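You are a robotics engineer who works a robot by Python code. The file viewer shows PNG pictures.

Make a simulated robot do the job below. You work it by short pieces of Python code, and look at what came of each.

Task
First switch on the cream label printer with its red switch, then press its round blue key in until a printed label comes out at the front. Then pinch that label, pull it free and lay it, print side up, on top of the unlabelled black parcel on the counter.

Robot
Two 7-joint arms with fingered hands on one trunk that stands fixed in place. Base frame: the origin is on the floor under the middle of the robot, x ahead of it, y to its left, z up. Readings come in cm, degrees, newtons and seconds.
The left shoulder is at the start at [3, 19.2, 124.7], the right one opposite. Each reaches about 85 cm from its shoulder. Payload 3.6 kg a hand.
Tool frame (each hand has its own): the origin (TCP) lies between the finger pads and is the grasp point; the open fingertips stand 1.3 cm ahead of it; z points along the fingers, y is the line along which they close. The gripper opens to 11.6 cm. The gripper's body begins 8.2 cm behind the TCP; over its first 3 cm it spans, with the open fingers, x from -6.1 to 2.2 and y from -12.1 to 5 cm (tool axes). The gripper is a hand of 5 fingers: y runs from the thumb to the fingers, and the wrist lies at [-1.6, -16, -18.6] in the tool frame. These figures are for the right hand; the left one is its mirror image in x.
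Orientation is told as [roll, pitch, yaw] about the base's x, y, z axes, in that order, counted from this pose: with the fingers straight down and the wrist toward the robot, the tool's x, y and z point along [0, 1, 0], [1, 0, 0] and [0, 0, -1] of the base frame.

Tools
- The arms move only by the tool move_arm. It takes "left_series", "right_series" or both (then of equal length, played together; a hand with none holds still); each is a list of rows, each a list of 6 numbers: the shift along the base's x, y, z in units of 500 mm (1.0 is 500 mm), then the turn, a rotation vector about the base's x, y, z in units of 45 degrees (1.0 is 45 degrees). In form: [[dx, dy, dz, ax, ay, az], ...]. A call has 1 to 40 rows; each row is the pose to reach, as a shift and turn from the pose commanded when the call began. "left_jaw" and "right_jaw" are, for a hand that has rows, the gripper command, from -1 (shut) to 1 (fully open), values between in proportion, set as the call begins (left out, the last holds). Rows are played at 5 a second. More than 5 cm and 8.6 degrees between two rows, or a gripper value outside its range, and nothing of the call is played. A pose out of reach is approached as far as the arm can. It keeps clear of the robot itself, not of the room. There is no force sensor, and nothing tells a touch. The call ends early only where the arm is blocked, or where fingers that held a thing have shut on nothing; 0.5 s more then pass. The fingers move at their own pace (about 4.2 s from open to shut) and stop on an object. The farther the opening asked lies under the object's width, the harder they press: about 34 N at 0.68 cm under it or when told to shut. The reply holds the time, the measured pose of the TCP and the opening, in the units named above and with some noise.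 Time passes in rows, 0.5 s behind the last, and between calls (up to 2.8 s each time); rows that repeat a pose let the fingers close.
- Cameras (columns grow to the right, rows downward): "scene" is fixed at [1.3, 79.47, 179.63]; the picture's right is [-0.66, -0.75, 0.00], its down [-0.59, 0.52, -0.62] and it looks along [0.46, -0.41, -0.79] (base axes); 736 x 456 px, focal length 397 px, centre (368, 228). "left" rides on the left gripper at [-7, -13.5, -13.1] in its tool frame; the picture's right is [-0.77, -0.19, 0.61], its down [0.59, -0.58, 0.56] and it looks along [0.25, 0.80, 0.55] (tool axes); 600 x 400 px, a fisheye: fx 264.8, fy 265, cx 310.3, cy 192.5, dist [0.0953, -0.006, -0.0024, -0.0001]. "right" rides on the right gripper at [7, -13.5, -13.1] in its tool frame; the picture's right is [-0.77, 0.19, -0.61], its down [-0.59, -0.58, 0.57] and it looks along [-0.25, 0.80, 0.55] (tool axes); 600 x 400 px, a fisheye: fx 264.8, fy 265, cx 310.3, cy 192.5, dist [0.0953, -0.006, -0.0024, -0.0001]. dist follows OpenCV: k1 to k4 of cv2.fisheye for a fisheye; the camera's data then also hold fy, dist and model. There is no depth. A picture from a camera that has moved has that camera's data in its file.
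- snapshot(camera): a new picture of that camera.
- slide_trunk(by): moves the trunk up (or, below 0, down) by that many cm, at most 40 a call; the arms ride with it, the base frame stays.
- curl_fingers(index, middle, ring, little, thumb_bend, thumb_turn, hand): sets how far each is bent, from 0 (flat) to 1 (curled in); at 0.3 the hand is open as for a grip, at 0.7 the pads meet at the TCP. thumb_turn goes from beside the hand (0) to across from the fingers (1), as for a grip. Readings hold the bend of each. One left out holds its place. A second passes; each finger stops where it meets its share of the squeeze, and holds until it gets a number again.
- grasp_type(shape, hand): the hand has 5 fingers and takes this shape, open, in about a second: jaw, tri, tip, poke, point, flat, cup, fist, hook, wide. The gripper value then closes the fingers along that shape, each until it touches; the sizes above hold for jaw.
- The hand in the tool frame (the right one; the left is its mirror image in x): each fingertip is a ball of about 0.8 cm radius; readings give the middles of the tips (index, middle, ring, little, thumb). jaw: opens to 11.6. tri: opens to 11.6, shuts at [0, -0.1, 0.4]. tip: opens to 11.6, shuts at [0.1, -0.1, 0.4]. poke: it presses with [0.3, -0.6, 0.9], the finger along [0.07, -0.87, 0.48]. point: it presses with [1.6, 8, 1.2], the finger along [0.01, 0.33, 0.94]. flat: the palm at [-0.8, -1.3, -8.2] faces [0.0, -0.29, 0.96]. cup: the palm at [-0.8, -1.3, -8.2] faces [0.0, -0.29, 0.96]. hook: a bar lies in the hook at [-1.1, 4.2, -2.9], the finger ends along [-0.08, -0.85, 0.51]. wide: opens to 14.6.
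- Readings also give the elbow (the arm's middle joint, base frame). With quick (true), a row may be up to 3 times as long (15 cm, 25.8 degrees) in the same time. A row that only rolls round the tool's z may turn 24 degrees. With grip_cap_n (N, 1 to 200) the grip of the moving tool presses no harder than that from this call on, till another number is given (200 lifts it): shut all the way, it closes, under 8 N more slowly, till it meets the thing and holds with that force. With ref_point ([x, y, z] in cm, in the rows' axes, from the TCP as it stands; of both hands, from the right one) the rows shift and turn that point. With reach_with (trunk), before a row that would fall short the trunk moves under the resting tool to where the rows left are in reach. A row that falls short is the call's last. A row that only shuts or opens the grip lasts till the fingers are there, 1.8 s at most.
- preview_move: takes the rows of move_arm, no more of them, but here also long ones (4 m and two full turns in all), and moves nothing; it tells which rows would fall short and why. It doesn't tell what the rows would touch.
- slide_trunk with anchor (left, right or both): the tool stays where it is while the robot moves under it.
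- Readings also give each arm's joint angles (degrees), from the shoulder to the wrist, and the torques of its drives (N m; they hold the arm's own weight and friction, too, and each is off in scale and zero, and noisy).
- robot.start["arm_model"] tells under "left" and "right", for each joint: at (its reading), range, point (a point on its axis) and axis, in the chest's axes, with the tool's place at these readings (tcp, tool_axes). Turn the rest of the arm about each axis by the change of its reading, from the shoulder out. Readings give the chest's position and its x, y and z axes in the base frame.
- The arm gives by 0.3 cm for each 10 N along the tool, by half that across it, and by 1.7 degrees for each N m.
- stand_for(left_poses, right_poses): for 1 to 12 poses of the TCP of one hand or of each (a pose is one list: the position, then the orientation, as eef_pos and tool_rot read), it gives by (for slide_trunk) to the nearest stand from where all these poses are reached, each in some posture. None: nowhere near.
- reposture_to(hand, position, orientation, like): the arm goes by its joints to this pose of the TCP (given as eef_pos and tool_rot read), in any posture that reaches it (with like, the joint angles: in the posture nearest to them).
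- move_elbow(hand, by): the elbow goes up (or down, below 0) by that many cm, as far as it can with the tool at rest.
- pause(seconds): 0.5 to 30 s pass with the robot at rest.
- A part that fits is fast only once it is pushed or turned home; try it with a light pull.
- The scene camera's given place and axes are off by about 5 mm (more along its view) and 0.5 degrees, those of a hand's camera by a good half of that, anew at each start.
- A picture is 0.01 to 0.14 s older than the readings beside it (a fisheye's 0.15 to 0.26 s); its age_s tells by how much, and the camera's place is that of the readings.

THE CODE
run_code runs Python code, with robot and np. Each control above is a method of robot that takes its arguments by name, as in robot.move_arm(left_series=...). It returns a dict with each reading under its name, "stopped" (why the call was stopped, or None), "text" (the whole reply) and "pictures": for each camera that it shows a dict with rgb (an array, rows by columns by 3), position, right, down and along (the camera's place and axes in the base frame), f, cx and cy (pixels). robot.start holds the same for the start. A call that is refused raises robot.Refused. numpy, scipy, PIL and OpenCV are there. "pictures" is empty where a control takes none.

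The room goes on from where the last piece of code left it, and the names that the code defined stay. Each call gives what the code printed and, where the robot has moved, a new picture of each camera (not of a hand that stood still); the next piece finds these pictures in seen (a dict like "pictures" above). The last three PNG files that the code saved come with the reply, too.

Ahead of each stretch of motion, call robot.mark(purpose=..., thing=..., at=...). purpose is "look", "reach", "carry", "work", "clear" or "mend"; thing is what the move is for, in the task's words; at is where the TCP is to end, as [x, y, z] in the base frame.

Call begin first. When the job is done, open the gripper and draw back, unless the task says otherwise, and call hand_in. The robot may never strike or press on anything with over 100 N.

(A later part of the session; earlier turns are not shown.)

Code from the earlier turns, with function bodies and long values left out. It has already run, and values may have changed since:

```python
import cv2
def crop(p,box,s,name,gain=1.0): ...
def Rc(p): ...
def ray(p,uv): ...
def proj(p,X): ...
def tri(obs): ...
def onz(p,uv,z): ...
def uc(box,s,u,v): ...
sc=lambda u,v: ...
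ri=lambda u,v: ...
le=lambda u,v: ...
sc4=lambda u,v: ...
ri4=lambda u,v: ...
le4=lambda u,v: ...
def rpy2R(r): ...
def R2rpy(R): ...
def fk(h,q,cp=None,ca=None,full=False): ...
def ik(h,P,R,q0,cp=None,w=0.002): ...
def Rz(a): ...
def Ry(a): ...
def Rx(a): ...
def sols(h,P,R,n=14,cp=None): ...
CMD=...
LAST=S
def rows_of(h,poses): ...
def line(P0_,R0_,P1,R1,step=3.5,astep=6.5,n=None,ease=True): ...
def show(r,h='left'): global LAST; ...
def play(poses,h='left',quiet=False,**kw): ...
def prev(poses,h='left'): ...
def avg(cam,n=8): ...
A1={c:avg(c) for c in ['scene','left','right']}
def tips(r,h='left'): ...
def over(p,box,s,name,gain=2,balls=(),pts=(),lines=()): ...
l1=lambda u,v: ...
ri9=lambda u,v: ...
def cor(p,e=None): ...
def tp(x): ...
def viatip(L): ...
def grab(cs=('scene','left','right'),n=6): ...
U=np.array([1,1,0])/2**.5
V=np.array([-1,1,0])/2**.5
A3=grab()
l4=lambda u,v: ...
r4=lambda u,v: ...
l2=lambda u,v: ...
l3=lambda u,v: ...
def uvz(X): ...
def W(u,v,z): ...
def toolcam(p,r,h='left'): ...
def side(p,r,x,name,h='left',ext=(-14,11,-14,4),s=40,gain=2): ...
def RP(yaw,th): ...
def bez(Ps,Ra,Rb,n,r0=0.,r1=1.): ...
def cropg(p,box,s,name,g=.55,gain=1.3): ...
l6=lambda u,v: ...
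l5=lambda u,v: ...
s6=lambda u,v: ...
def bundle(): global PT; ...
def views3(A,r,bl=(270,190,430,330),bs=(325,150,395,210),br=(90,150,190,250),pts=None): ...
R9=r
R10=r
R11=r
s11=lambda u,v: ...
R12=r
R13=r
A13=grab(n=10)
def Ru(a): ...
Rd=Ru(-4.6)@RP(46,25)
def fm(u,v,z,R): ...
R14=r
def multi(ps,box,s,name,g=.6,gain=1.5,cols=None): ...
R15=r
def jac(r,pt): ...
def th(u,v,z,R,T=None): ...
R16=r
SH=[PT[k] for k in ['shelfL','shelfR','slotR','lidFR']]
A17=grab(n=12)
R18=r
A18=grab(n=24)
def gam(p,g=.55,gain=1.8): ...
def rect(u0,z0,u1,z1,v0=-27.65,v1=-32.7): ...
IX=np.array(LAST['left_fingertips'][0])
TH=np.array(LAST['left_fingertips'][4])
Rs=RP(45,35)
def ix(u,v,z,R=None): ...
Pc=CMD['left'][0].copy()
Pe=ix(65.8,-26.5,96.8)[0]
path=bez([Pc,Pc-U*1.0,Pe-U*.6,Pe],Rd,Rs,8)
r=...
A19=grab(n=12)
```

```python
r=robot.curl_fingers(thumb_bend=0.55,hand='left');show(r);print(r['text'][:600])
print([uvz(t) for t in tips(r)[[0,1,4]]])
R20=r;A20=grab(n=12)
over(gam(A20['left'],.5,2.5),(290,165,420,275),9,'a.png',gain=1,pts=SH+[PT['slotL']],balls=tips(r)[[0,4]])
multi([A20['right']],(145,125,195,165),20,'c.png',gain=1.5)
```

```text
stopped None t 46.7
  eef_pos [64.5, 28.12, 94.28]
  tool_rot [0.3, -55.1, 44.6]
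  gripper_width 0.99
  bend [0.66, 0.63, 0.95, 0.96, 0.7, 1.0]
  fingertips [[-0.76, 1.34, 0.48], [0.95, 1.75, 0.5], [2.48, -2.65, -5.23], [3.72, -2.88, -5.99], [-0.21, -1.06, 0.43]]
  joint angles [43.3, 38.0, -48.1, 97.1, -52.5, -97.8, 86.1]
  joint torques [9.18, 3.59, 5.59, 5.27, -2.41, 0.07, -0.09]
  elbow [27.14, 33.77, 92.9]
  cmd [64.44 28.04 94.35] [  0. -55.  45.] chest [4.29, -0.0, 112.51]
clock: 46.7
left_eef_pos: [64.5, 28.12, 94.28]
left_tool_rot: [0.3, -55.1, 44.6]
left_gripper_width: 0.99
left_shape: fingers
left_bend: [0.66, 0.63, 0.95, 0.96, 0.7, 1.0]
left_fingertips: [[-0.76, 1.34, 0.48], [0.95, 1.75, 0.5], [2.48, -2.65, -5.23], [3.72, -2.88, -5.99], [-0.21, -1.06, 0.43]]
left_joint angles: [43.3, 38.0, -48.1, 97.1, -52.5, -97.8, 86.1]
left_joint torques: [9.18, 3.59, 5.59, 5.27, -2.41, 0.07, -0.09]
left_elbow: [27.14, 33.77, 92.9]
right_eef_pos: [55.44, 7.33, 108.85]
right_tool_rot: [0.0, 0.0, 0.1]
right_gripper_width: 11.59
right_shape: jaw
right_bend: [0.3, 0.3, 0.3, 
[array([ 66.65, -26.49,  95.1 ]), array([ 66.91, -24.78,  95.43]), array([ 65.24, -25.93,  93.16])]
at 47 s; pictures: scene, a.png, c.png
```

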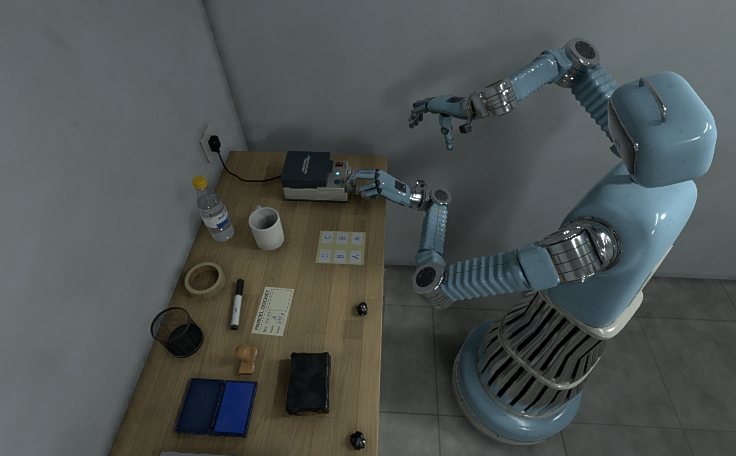

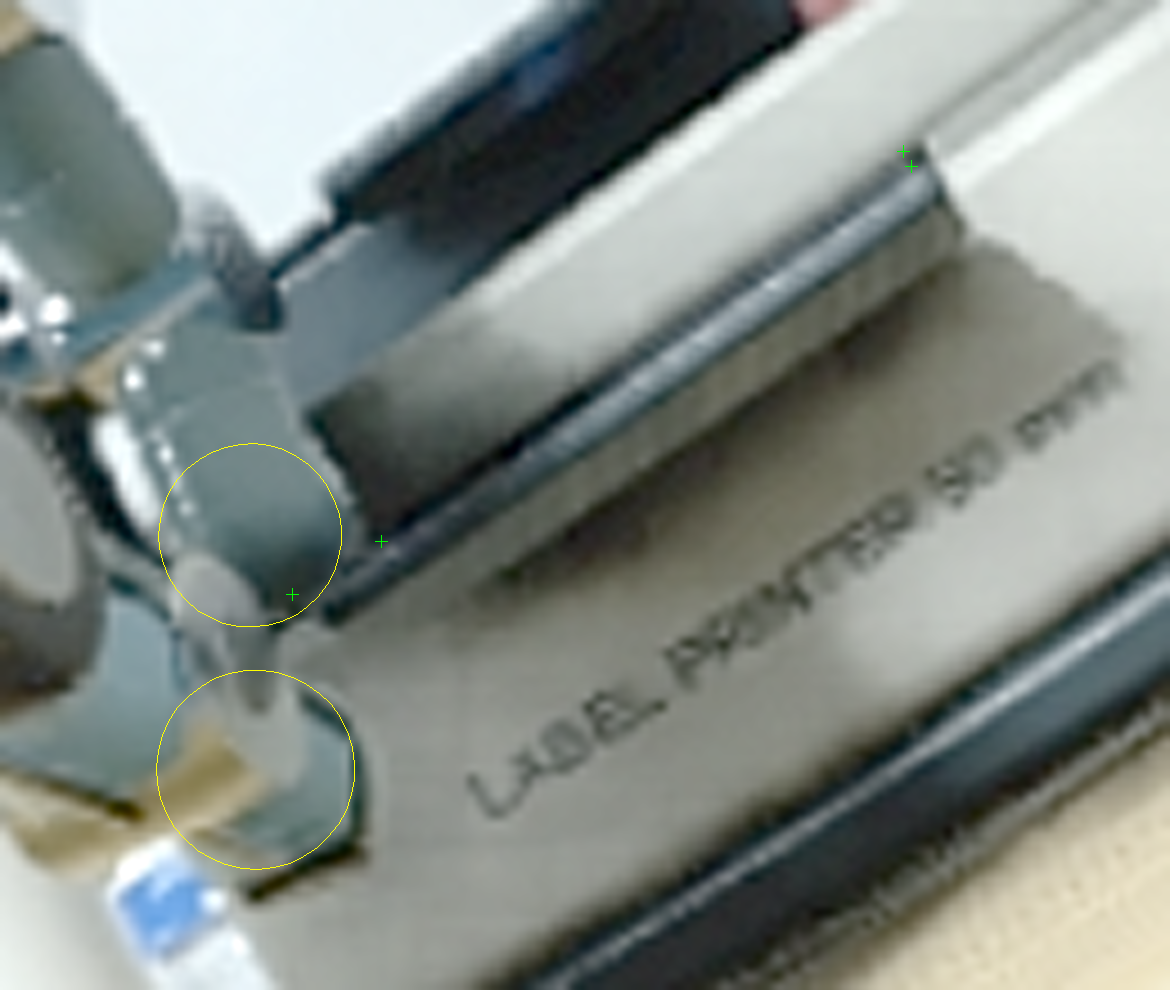

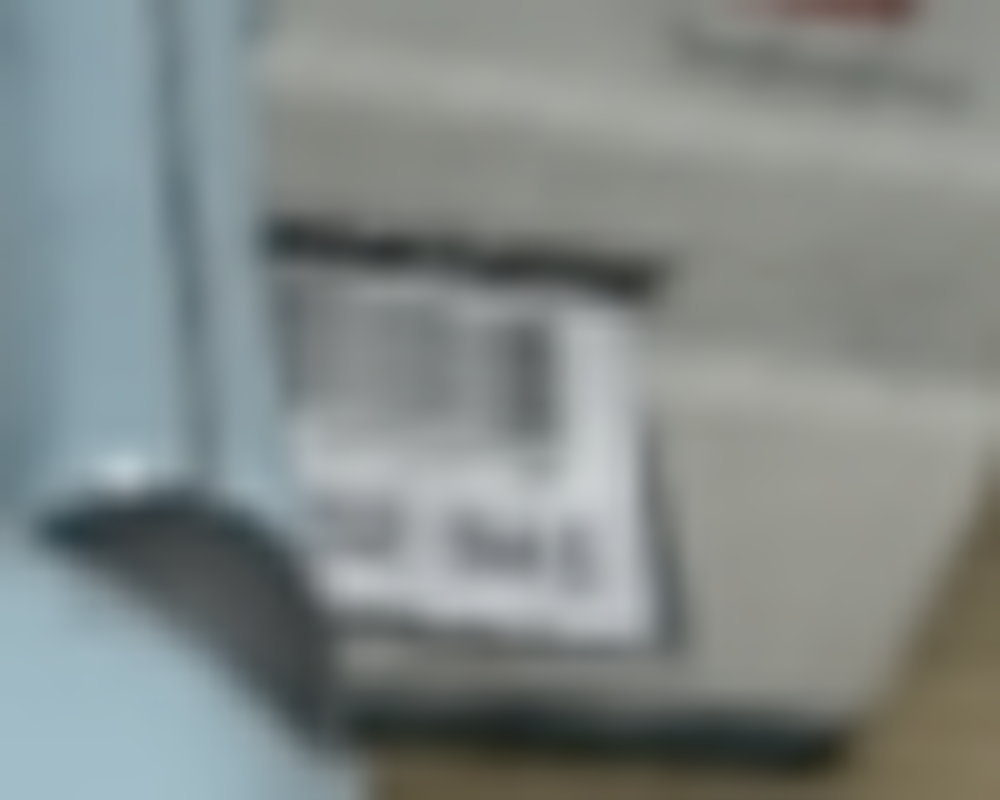

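```python
Rs2=Ru(7)@Rs
Pc=CMD['left'][0].copy()
r=play(line(Pc,Rs,Pc-U*.65+V*.25,Rs2,n=5),left_jaw=-0.62)
print(r['left_shape'],[uvz(t) for t in tips(r)])
R21=r;A21=grab(n=12)
over(gam(A21['left'],.5,2.5),(270,165,420,295),8,'a.png',gain=1,pts=SH+[PT['slotL']],balls=tips(r)[[0,4]])
```

```text
stopped None t 48.3
  eef_pos [63.79, 27.74, 94.27]
  tool_rot [12.1, -54.3, 35.1]
  gripper_width 2.15
  bend [0.62, 0.63, 0.95, 0.96, 0.63, 1.0]
  fingertips [[-0.9, 1.91, 0.48], [1.0, 1.93, 0.5], [2.48, -2.65, -5.23], [3.72, -2.88, -5.99], [-0.06, -1.87, 0.53]]
  joint angles [43.3, 39.3, -49.4, 99.5, -51.8, -98.2, 79.3]
  joint torques [9.49, 3.3, 5.49, 5.38, -2.45, 0.04, -0.08]
  elbow [27.31, 34.45, 93.05]
  cmd [63.8  27.75 94.35] [ 12.08 -54.39  35.13] chest [4.29, -0.01, 112.51]
tri [array([ 66.21, -26.54,  95.44]), array([ 66.24, -24.66,  95.67]), array([ 58.92, -23.13,  95.41]), array([ 58.17, -21.93,  95.8 ]), array([ 64.08, -25.33,  92.44])]
at 48 s; pictures: scene, left, a.png
```

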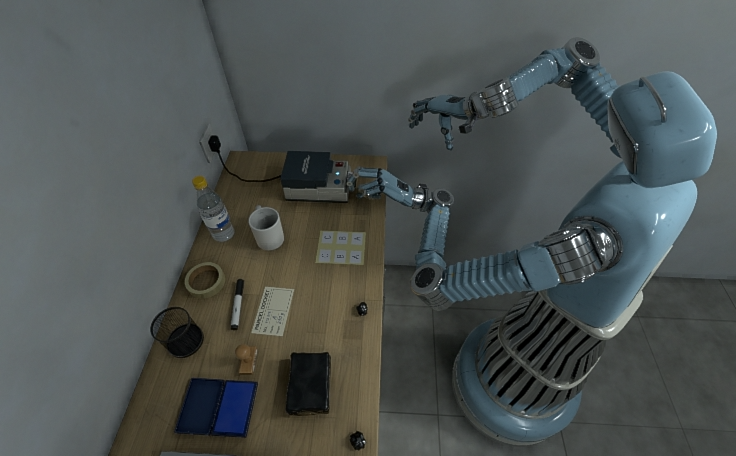

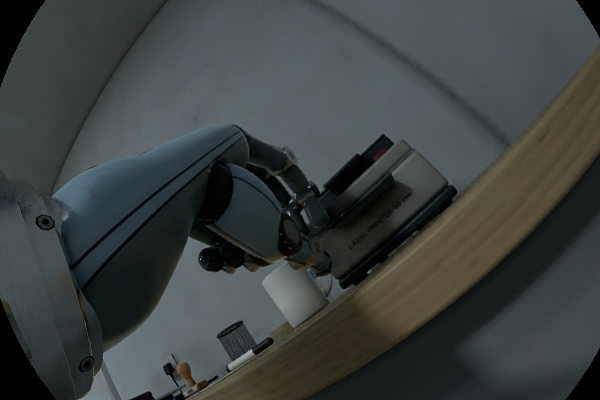

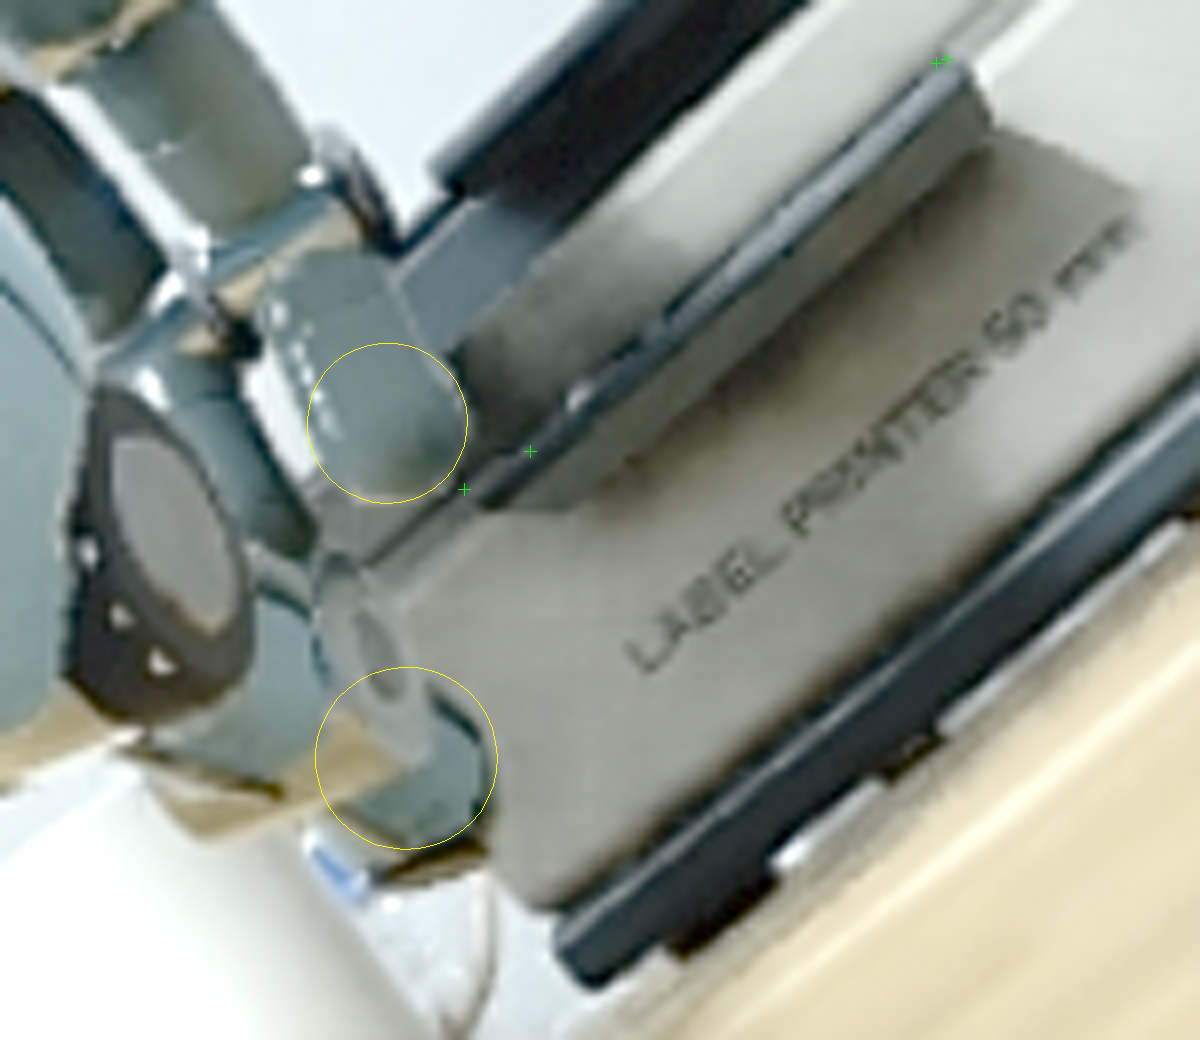

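```python
IX=np.array(LAST['left_fingertips'][0])
r=play([ix(*a,Rs2) for a in [(66.35,-26.55,95.3),(66.48,-26.65,95.1),(66.5,-26.9,95.03),(66.5,-27.2,95.03),(66.5,-27.5,95.03),(66.5,-27.8,95.03)]])
print([uvz(t) for t in tips(r)[[0,1,4]]])
R22=r;A22=grab(n=12)
over(gam(A22['left'],.5,2.2),(270,165,420,295),8,'a.png',gain=1,pts=SH+[PT['slotL']],balls=tips(r)[[0,4]])
multi([A21['right'],A22['right']],(150,125,200,170),14,'c.png',gain=1.5)
multi([A21['scene'],A22['scene']],(338,162,373,195),18,'b.png',cols=2)
```

```text
stopped None t 50.0
  eef_pos [64.76, 27.33, 93.83]
  tool_rot [11.8, -54.5, 35.6]
  gripper_width 2.17
  bend [0.63, 0.63, 0.95, 0.96, 0.63, 1.0]
  fingertips [[-0.9, 1.91, 0.48], [1.0, 1.93, 0.5], [2.48, -2.65, -5.23], [3.72, -2.88, -5.99], [-0.06, -1.87, 0.53]]
  joint angles [44.4, 37.3, -49.5, 96.0, -52.2, -97.5, 80.2]
  joint torques [10.27, 1.47, 4.64, 5.7, -1.98, 1.45, 0.04]
  elbow [27.58, 33.53, 92.98]
  cmd [64.88 27.06 93.86] [ 12.08 -54.39  35.13] chest [4.23, 0.04, 112.51]
[array([ 66.61, -27.51,  95.01]), array([ 66.63, -25.62,  95.24]), array([ 64.48, -26.31,  92.  ])]
at 50 s; pictures: scene, left, a.png, c.png, b.png
```

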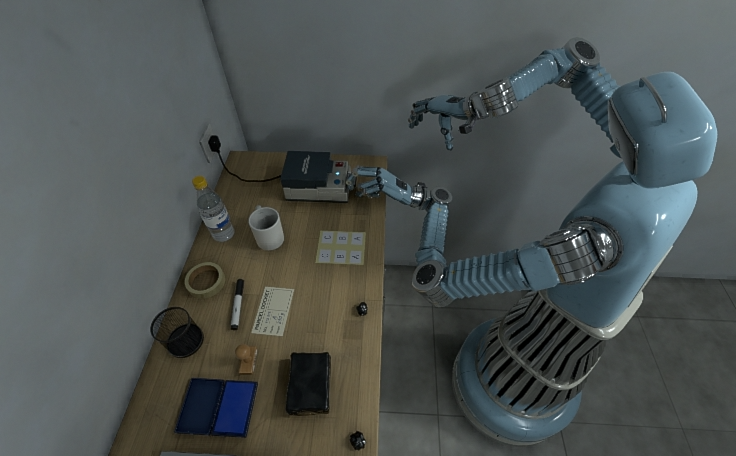

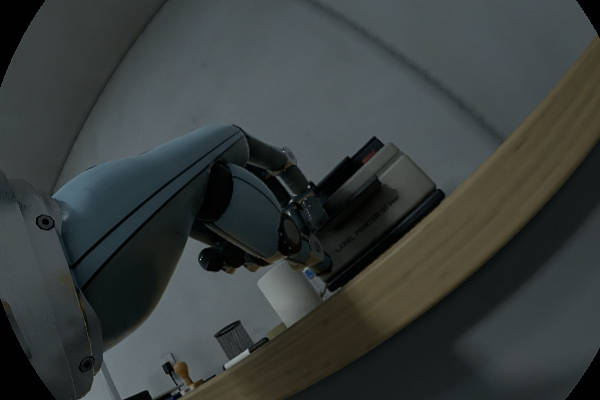

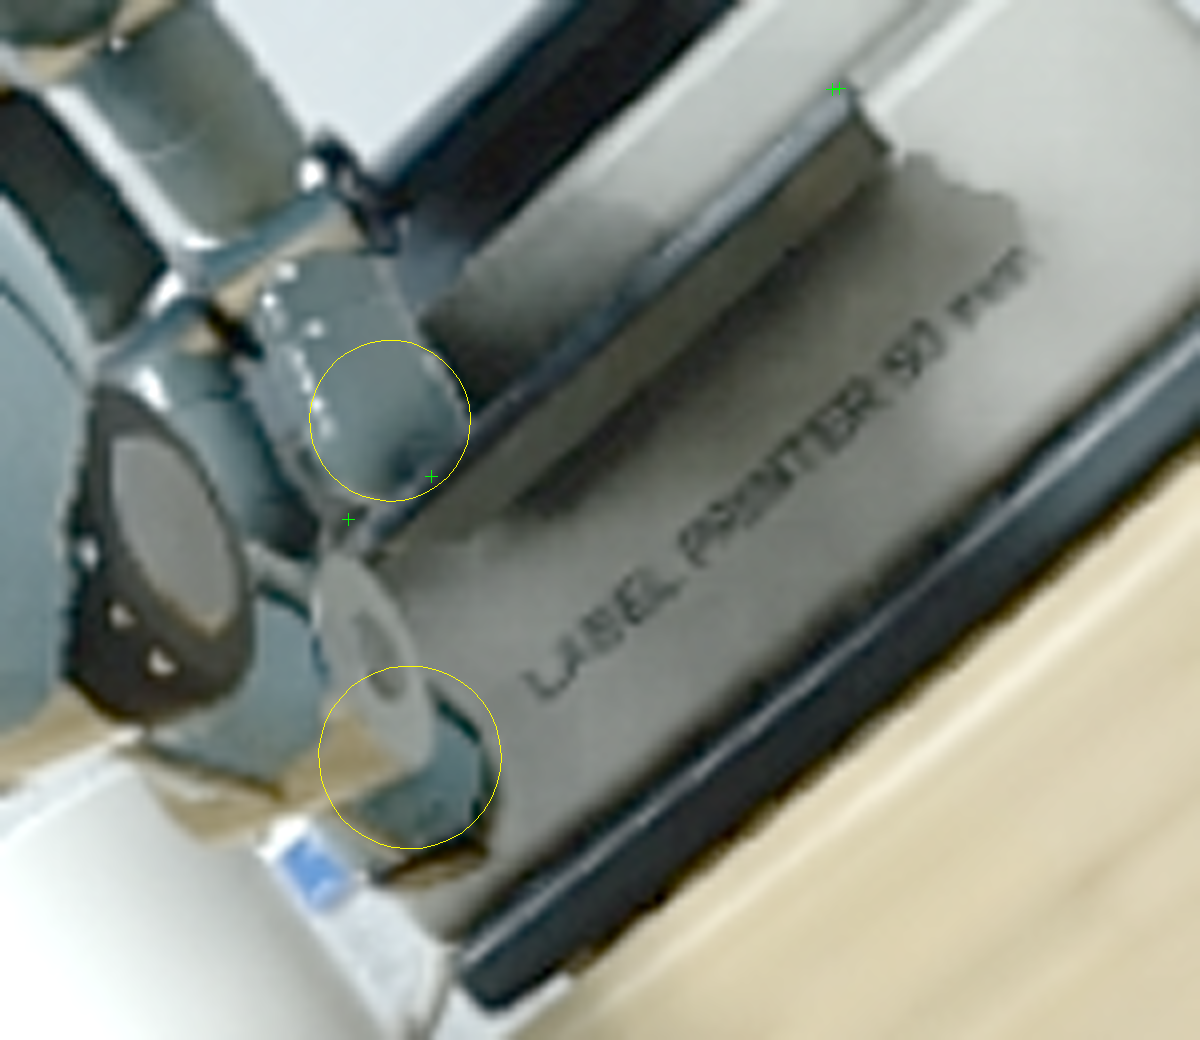

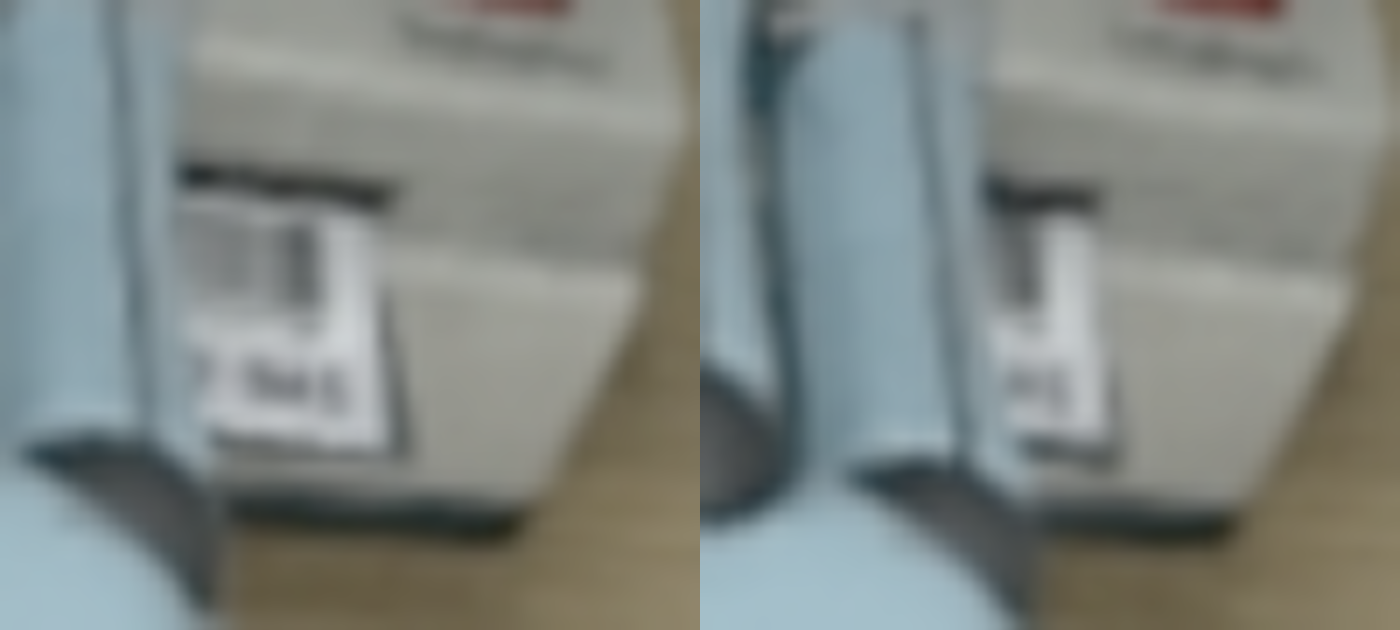

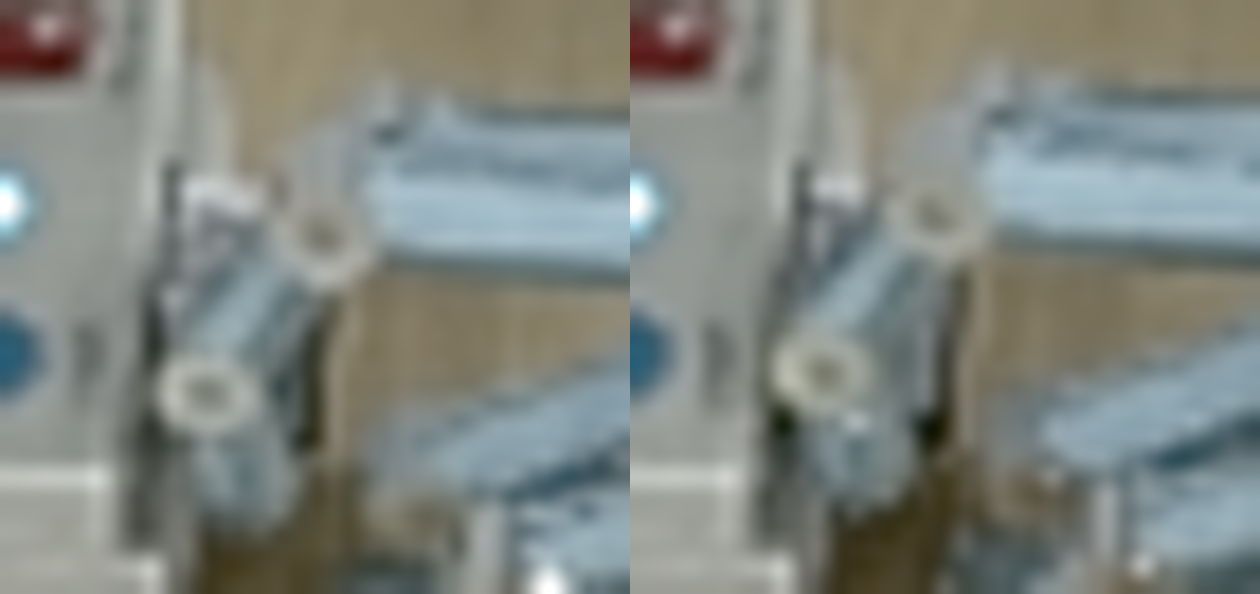

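```python
def arc(a,z):
    a=np.radians(a);d=np.array([-1.6,5.17]);d=np.array([d[0]*np.cos(a)-d[1]*np.sin(a),d[0]*np.sin(a)+d[1]*np.cos(a)])
    return ix(68.1+d[0],-32.95+d[1],z,Rs2)
robot.mark(purpose='mend',thing='printed label',at=arc(20,94.85)[0].tolist())
r=play([arc(a,z) for a,z in [(1.5,95.0),(3.5,94.97),(5.5,94.94),(7.5,94.91),(9.5,94.88)]])
print([uvz(t) for t in tips(r)[[0,1,4]]])
R23=r;A23=grab(n=12)
def views4(Aa,Ab,r,bl=(270,165,420,295)):
    over(gam(Ab['left'],.5,2.0),bl,8,'a.png',gain=1,pts=SH+[PT['slotL']],balls=tips(r)[[0,4]])
    multi([Aa['right'],Ab['right']],(130,120,200,180),10,'c.png',gain=1.5)
    multi([Aa['scene'],Ab['scene']],(338,162,373,195),18,'b.png',cols=2)
views4(A22,A23,r)
```

```text
stopped None t 51.5
  eef_pos [64.5, 26.61, 93.71]
  tool_rot [11.7, -54.4, 35.6]
  gripper_width 2.17
  bend [0.62, 0.63, 0.95, 0.96, 0.62, 1.0]
  fingertips [[-1.03, 1.95, 0.44], [1.0, 1.93, 0.5], [2.48, -2.65, -5.23], [3.72, -2.88, -5.99], [-0.02, -2.04, 0.47]]
  joint angles [44.4, 36.3, -49.9, 96.2, -52.9, -98.4, 79.6]
  joint torques [9.66, 1.29, 4.24, 5.96, -1.68, 1.37, 0.04]
  elbow [27.77, 32.76, 92.58]
  cmd [64.52 26.24 93.71] [ 12.08 -54.39  35.13] chest [4.25, 0.03, 112.51]
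[array([ 65.91, -27.97,  94.92]), array([ 65.94, -25.95,  95.11]), array([ 63.64, -26.59,  91.78])]
at 51 s; pictures: scene, left, a.png, c.png, b.png
```

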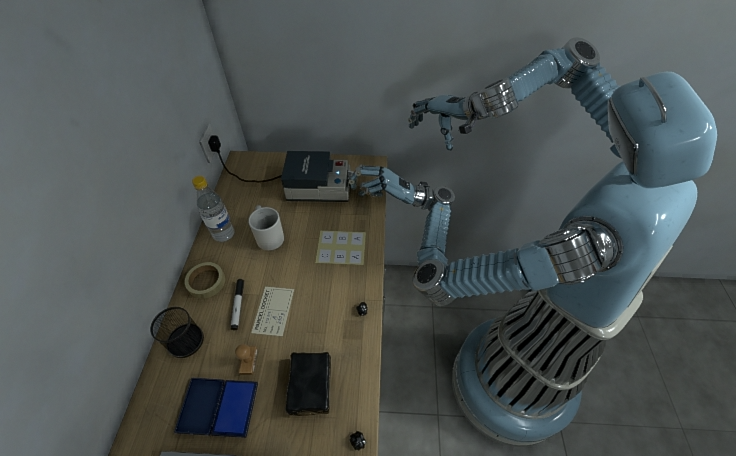

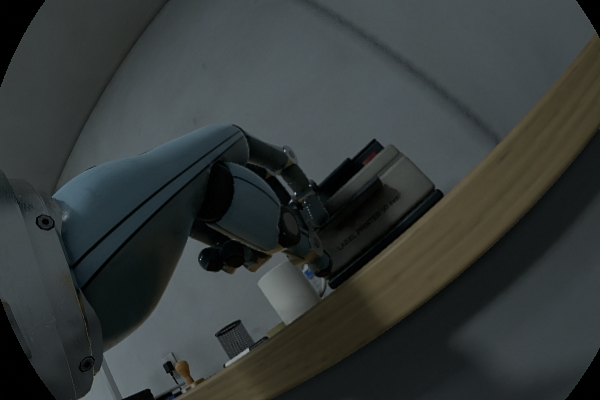

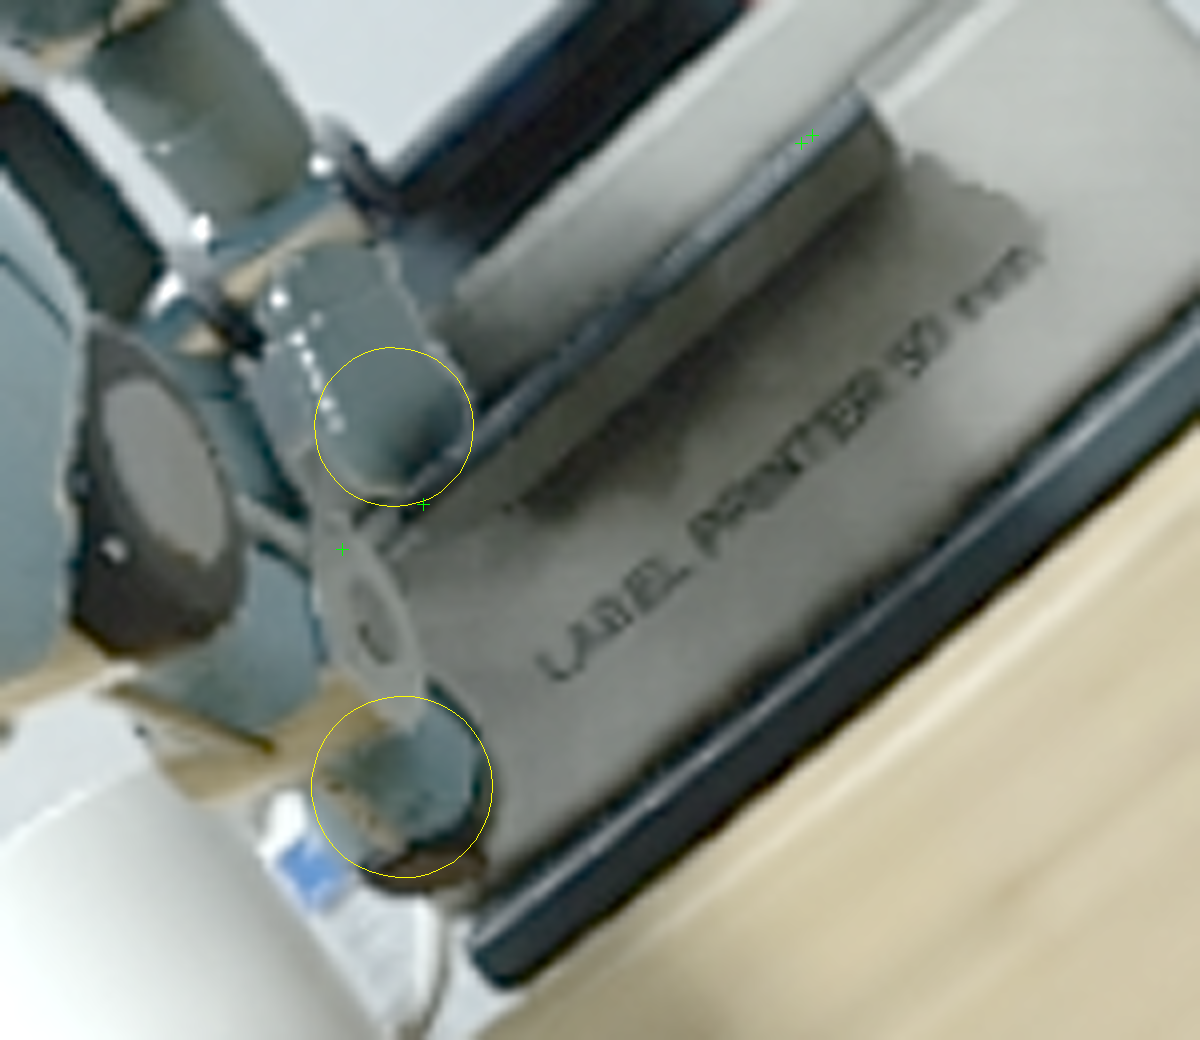

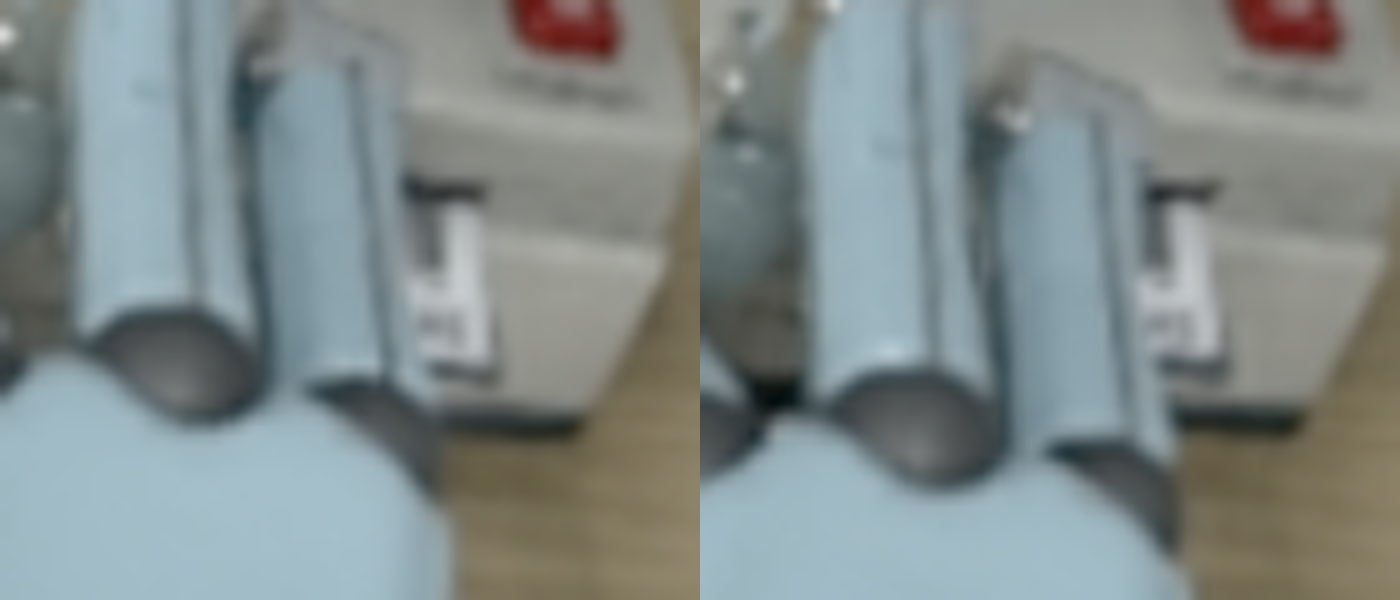

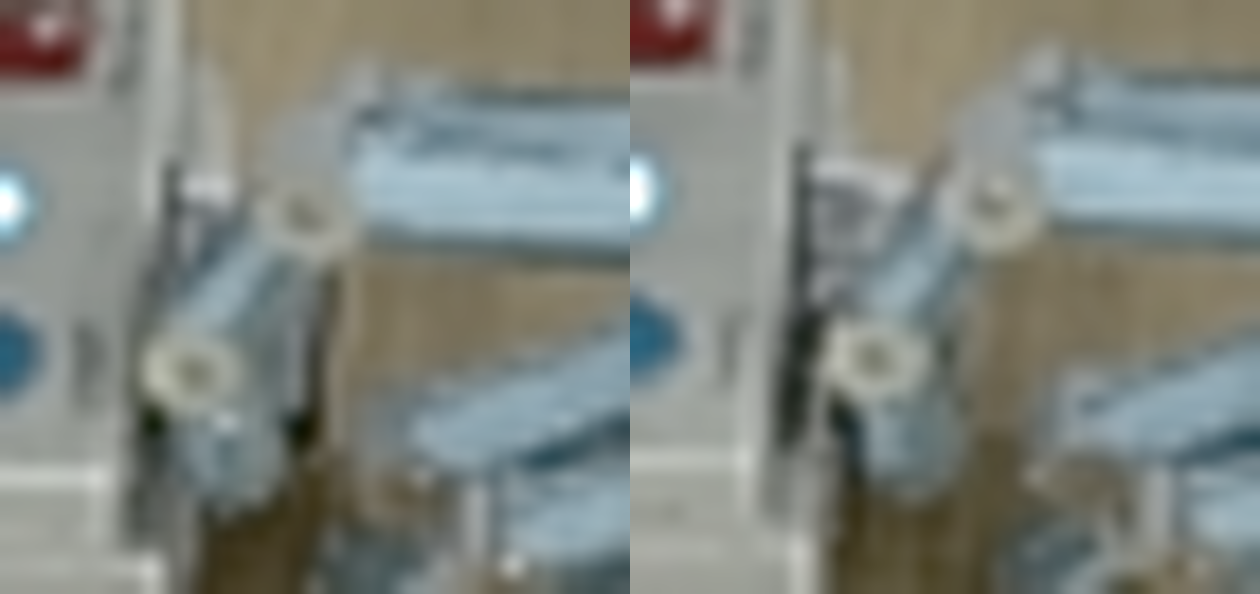

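```python
robot.mark(purpose='mend',thing='printed label',at=ix(64.0,-27.6,96.6,Rs2)[0].tolist())
r=play([ix(*a,Rs2) for a in [(65.7,-27.85,95.0),(65.6,-27.65,95.4),(65.2,-27.6,95.9),(64.5,-27.6,96.3),(64.0,-27.6,96.6)]])
print([uvz(t) for t in tips(r)[[0,1,4]]])
R24=r;A24=grab(n=24)
over(gam(A24['left'],.5,2.0),(300,180,420,290),10,'a.png',gain=1,pts=SH+[PT['slotL']])
multi([A24['right']],(120,115,200,175),13,'c.png',gain=1.5)
multi([A13['scene'],A24['scene']],(338,162,373,195),18,'b.png',cols=2)
for r_ in (R9,R10,R11,R12,R13,R14,R15,R16,R18,R21,R22,R23,R24):
    p,T=fk('left',r_['left_joint angles'],r_['chest position'],r_['chest axes']);print(r_['clock'],uvz(p+T@r_['left_fingertips'][0]),uvz(tips(r_)[0]))
```

```text
stopped None t 52.8
  eef_pos [62.91, 25.46, 95.39]
  tool_rot [12.0, -54.3, 35.1]
  gripper_width 2.17
  bend [0.62, 0.63, 0.95, 0.96, 0.62, 1.0]
  fingertips [[-1.03, 1.95, 0.44], [1.0, 1.93, 0.5], [2.48, -2.65, -5.23], [3.72, -2.88, -5.99], [-0.02, -2.04, 0.47]]
  joint angles [44.1, 36.8, -49.5, 101.6, -53.4, -100.7, 75.5]
  joint torques [9.31, 2.74, 5.57, 5.09, -2.34, 0.15, -0.06]
  elbow [27.49, 33.15, 92.73]
  cmd [62.98 25.43 95.43] [ 12.08 -54.39  35.13] chest [4.28, -0.01, 112.51]
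[array([ 63.97, -27.67,  96.6 ]), array([ 64.01, -25.65,  96.79]), array([ 61.7 , -26.26,  93.46])]
23.2 [ 64.64 -30.88  95.35] [ 64.71 -30.7   95.14]
25.0 [ 63.94 -30.59  94.51] [ 64.18 -30.46  94.25]
26.2 [ 63.14 -30.74  95.66] [ 63.36 -30.66  95.49]
28.4 [ 64.08 -31.25  96.1 ] [ 64.25 -31.22  95.91]
31.8 [ 63.78 -31.05  95.92] [ 63.9  -31.09  95.98]
34.9 [ 65.6  -31.13  94.93] [ 65.74 -31.13  94.93]
36.3 [ 65.11 -31.11  94.95] [ 65.13 -31.01  95.04]
37.9 [ 65.09 -30.68  95.48] [ 65.14 -30.7   95.5 ]
40.9 [ 65.78 -30.6   97.76] [ 65.87 -30.57  97.97]
48.3 [ 66.16 -26.53  95.44] [ 66.21 -26.54  95.44]
50.0 [ 66.5  -27.43  94.99] [ 66.61 -27.51  95.01]
51.5 [ 65.66 -28.    94.87] [ 65.91 -27.97  94.92]
52.8 [ 63.95 -27.7   96.58] [ 63.97 -27.67  96.6 ]
at 53 s; pictures: scene, left, a.png, c.png, b.png
```

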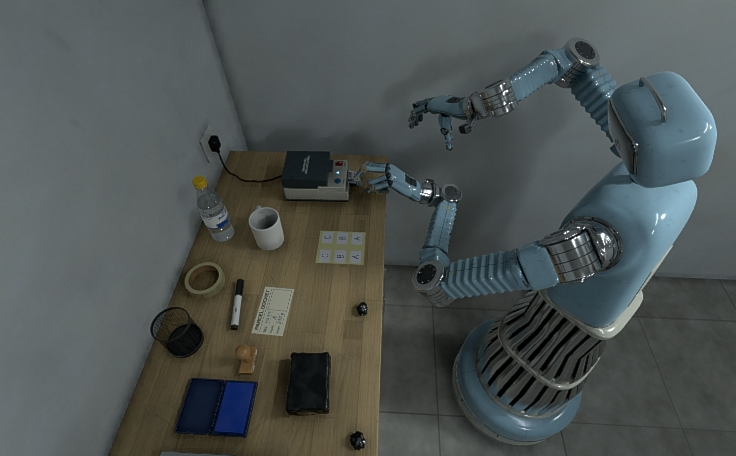

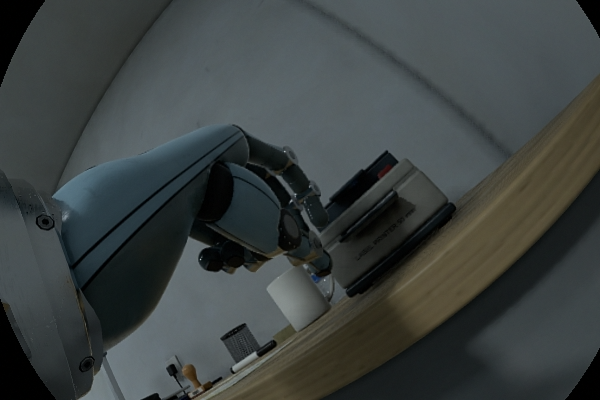

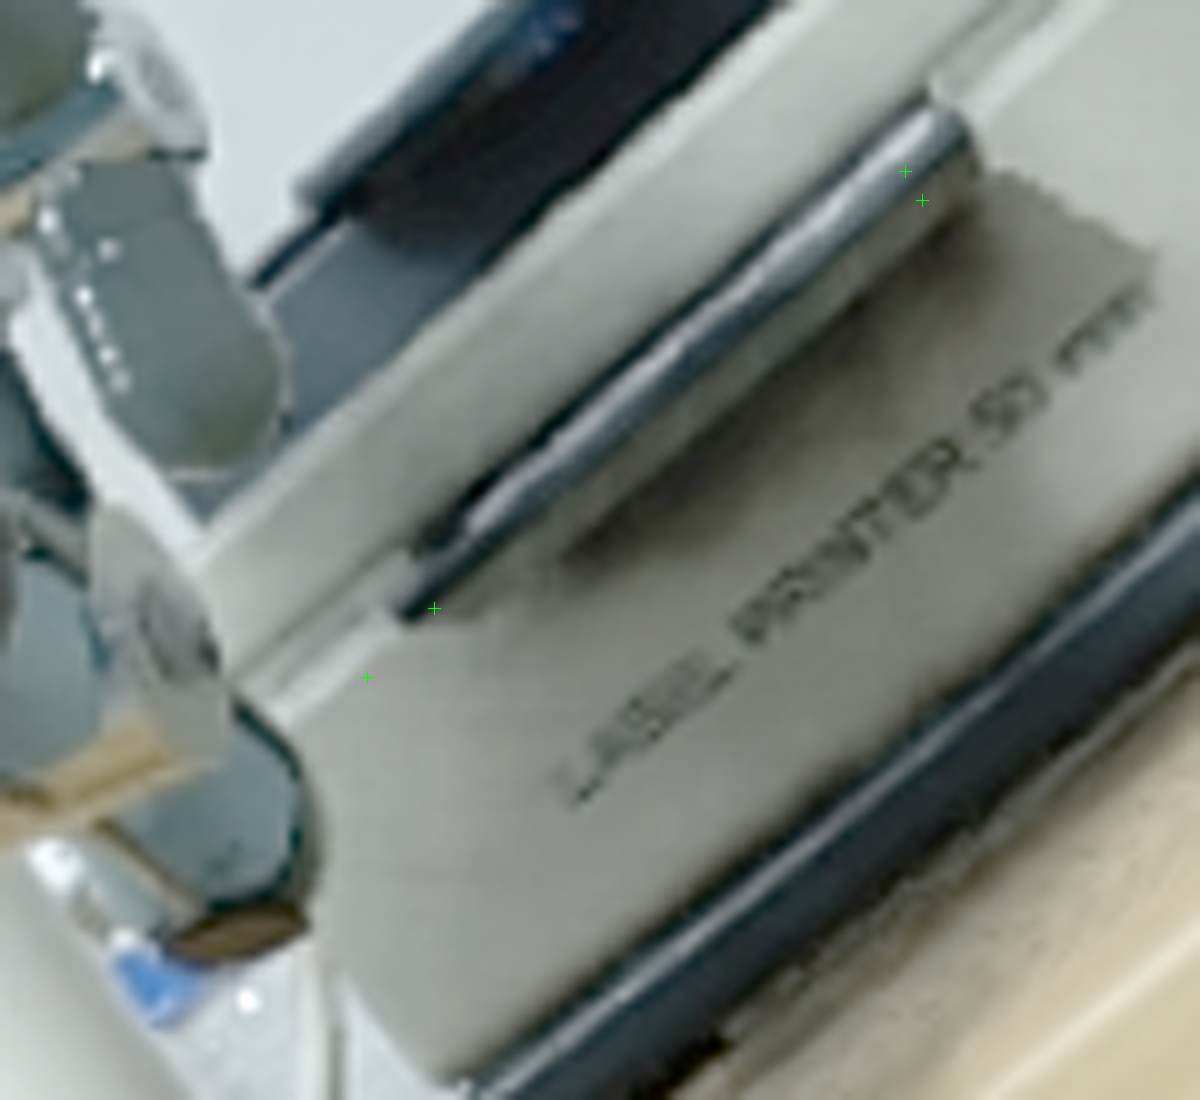

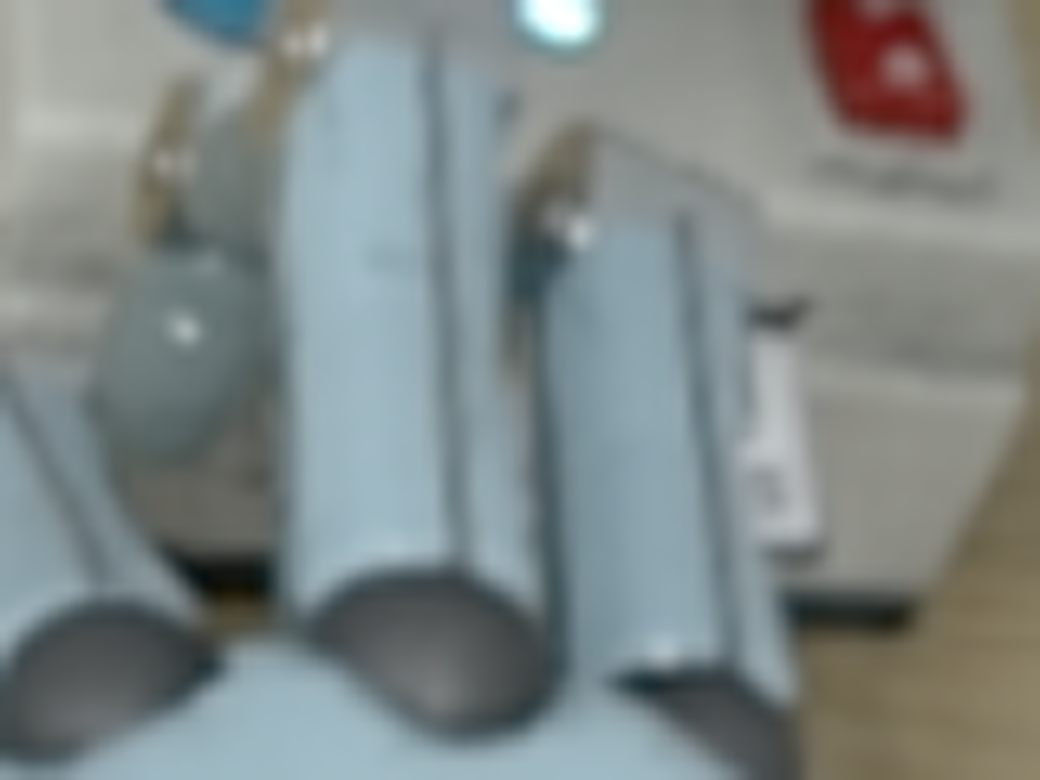

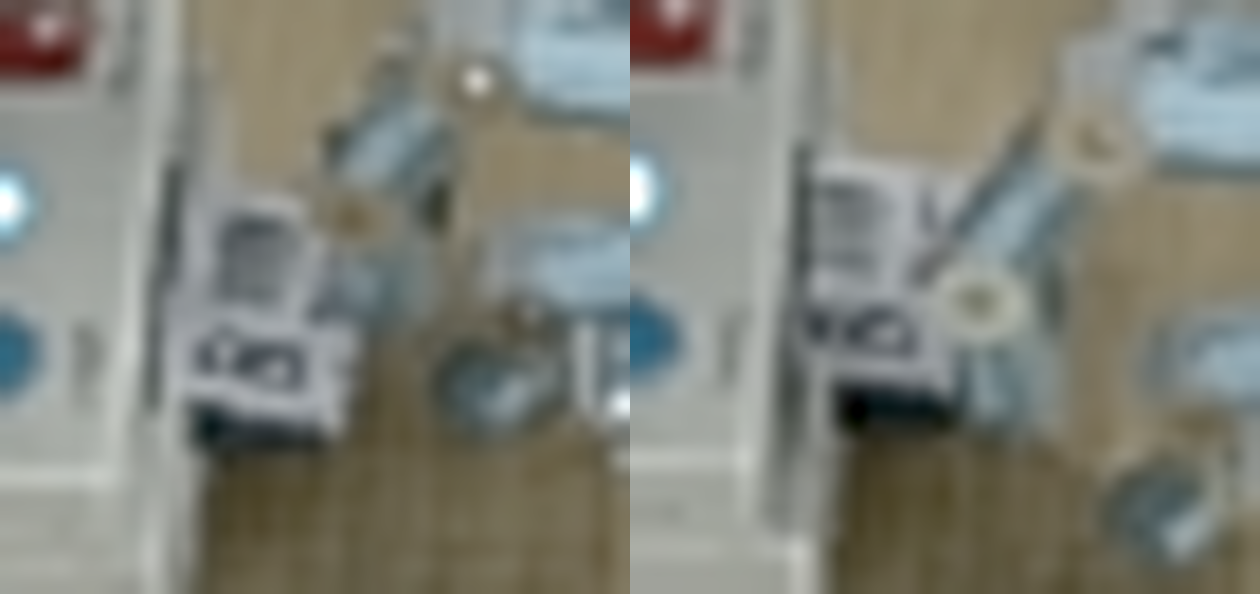

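```python
def onu(p,uv,u):
    o,d=ray(p,uv);return o+d*(u-o@U)/(d@U)
pl=cor(A24['left'])
for n,uv,u in [('shelfL top',(390,607),65.1),('shelfL bot',(403,625),65.1),('shelfR top',(953,107),65.25),('shelfR bot',(968,130),65.25),('slotL',(410,552),68.05),('slotR',(927,97),68.2),('lab farL',(465,522),68.05),('lab farR',(932,112),68.2)]:
    print(n,uvz(onu(pl,uc((300,180),10,*uv),u)))
def shift(pa,pb,box,m=4):
    a=pa['rgb'].mean(2).astype(np.float32);b=pb['rgb'].mean(2).astype(np.float32);s=8
    t=cv2.resize(a[box[1]:box[3],box[0]:box[2]],None,fx=s,fy=s,interpolation=cv2.INTER_CUBIC)
    w=cv2.resize(b[box[1]-m:box[3]+m,box[0]-m:box[2]+m],None,fx=s,fy=s,interpolation=cv2.INTER_CUBIC)
    _,sc_,_,l=cv2.minMaxLoc(cv2.matchTemplate(w,t,cv2.TM_CCOEFF_NORMED));return np.array(l)/s-m,sc_
def pmove(Ab):
  for box,z in [((330,160,345,186),96.5),((296,150,315,178),99.3),((280,180,300,205),91),((330,190,350,206),91)]:
    d,s_=shift(A13['scene'],Ab['scene'],box);c=np.array([(box[0]+box[2])/2,(box[1]+box[3])/2]);ps=cor(A13['scene'])
    print(uvz(onz(ps,c,z)),uvz(onz(ps,c+d,z)-onz(ps,c,z)),round(s_,2))
pmove(A24)
multi([A1['left']],(335,200,395,275),16,'a.png',g=.6,gain=1.6)
multi([A3['left']],(315,105,410,235),9,'b.png',g=.8,gain=1.9)
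```

```text
shelfL top [ 65.1  -27.53  94.45]
shelfL bot [ 65.1  -27.52  94.27]
shelfR top [ 65.25 -33.56  94.41]
shelfR bot [ 65.25 -33.52  94.2 ]
slotL [ 68.05 -27.26  95.21]
slotR [ 68.2  -33.55  95.13]
lab farL [ 68.05 -27.84  95.08]
lab farR [ 68.2  -33.49  95.  ]
[ 70.64 -30.02  96.5 ] [-0.04 -0.38  0.  ] 0.97
[ 79.98 -30.49  99.3 ] [-0.03 -0.05  0.  ] 0.96
[ 85.24 -26.55  91.  ] [-0.16  0.04  0.  ] 0.98
[ 69.75 -24.98  91.  ] [-0.16 -0.31  0.  ] 0.96
at 53 s; pictures: a.png, b.png
```

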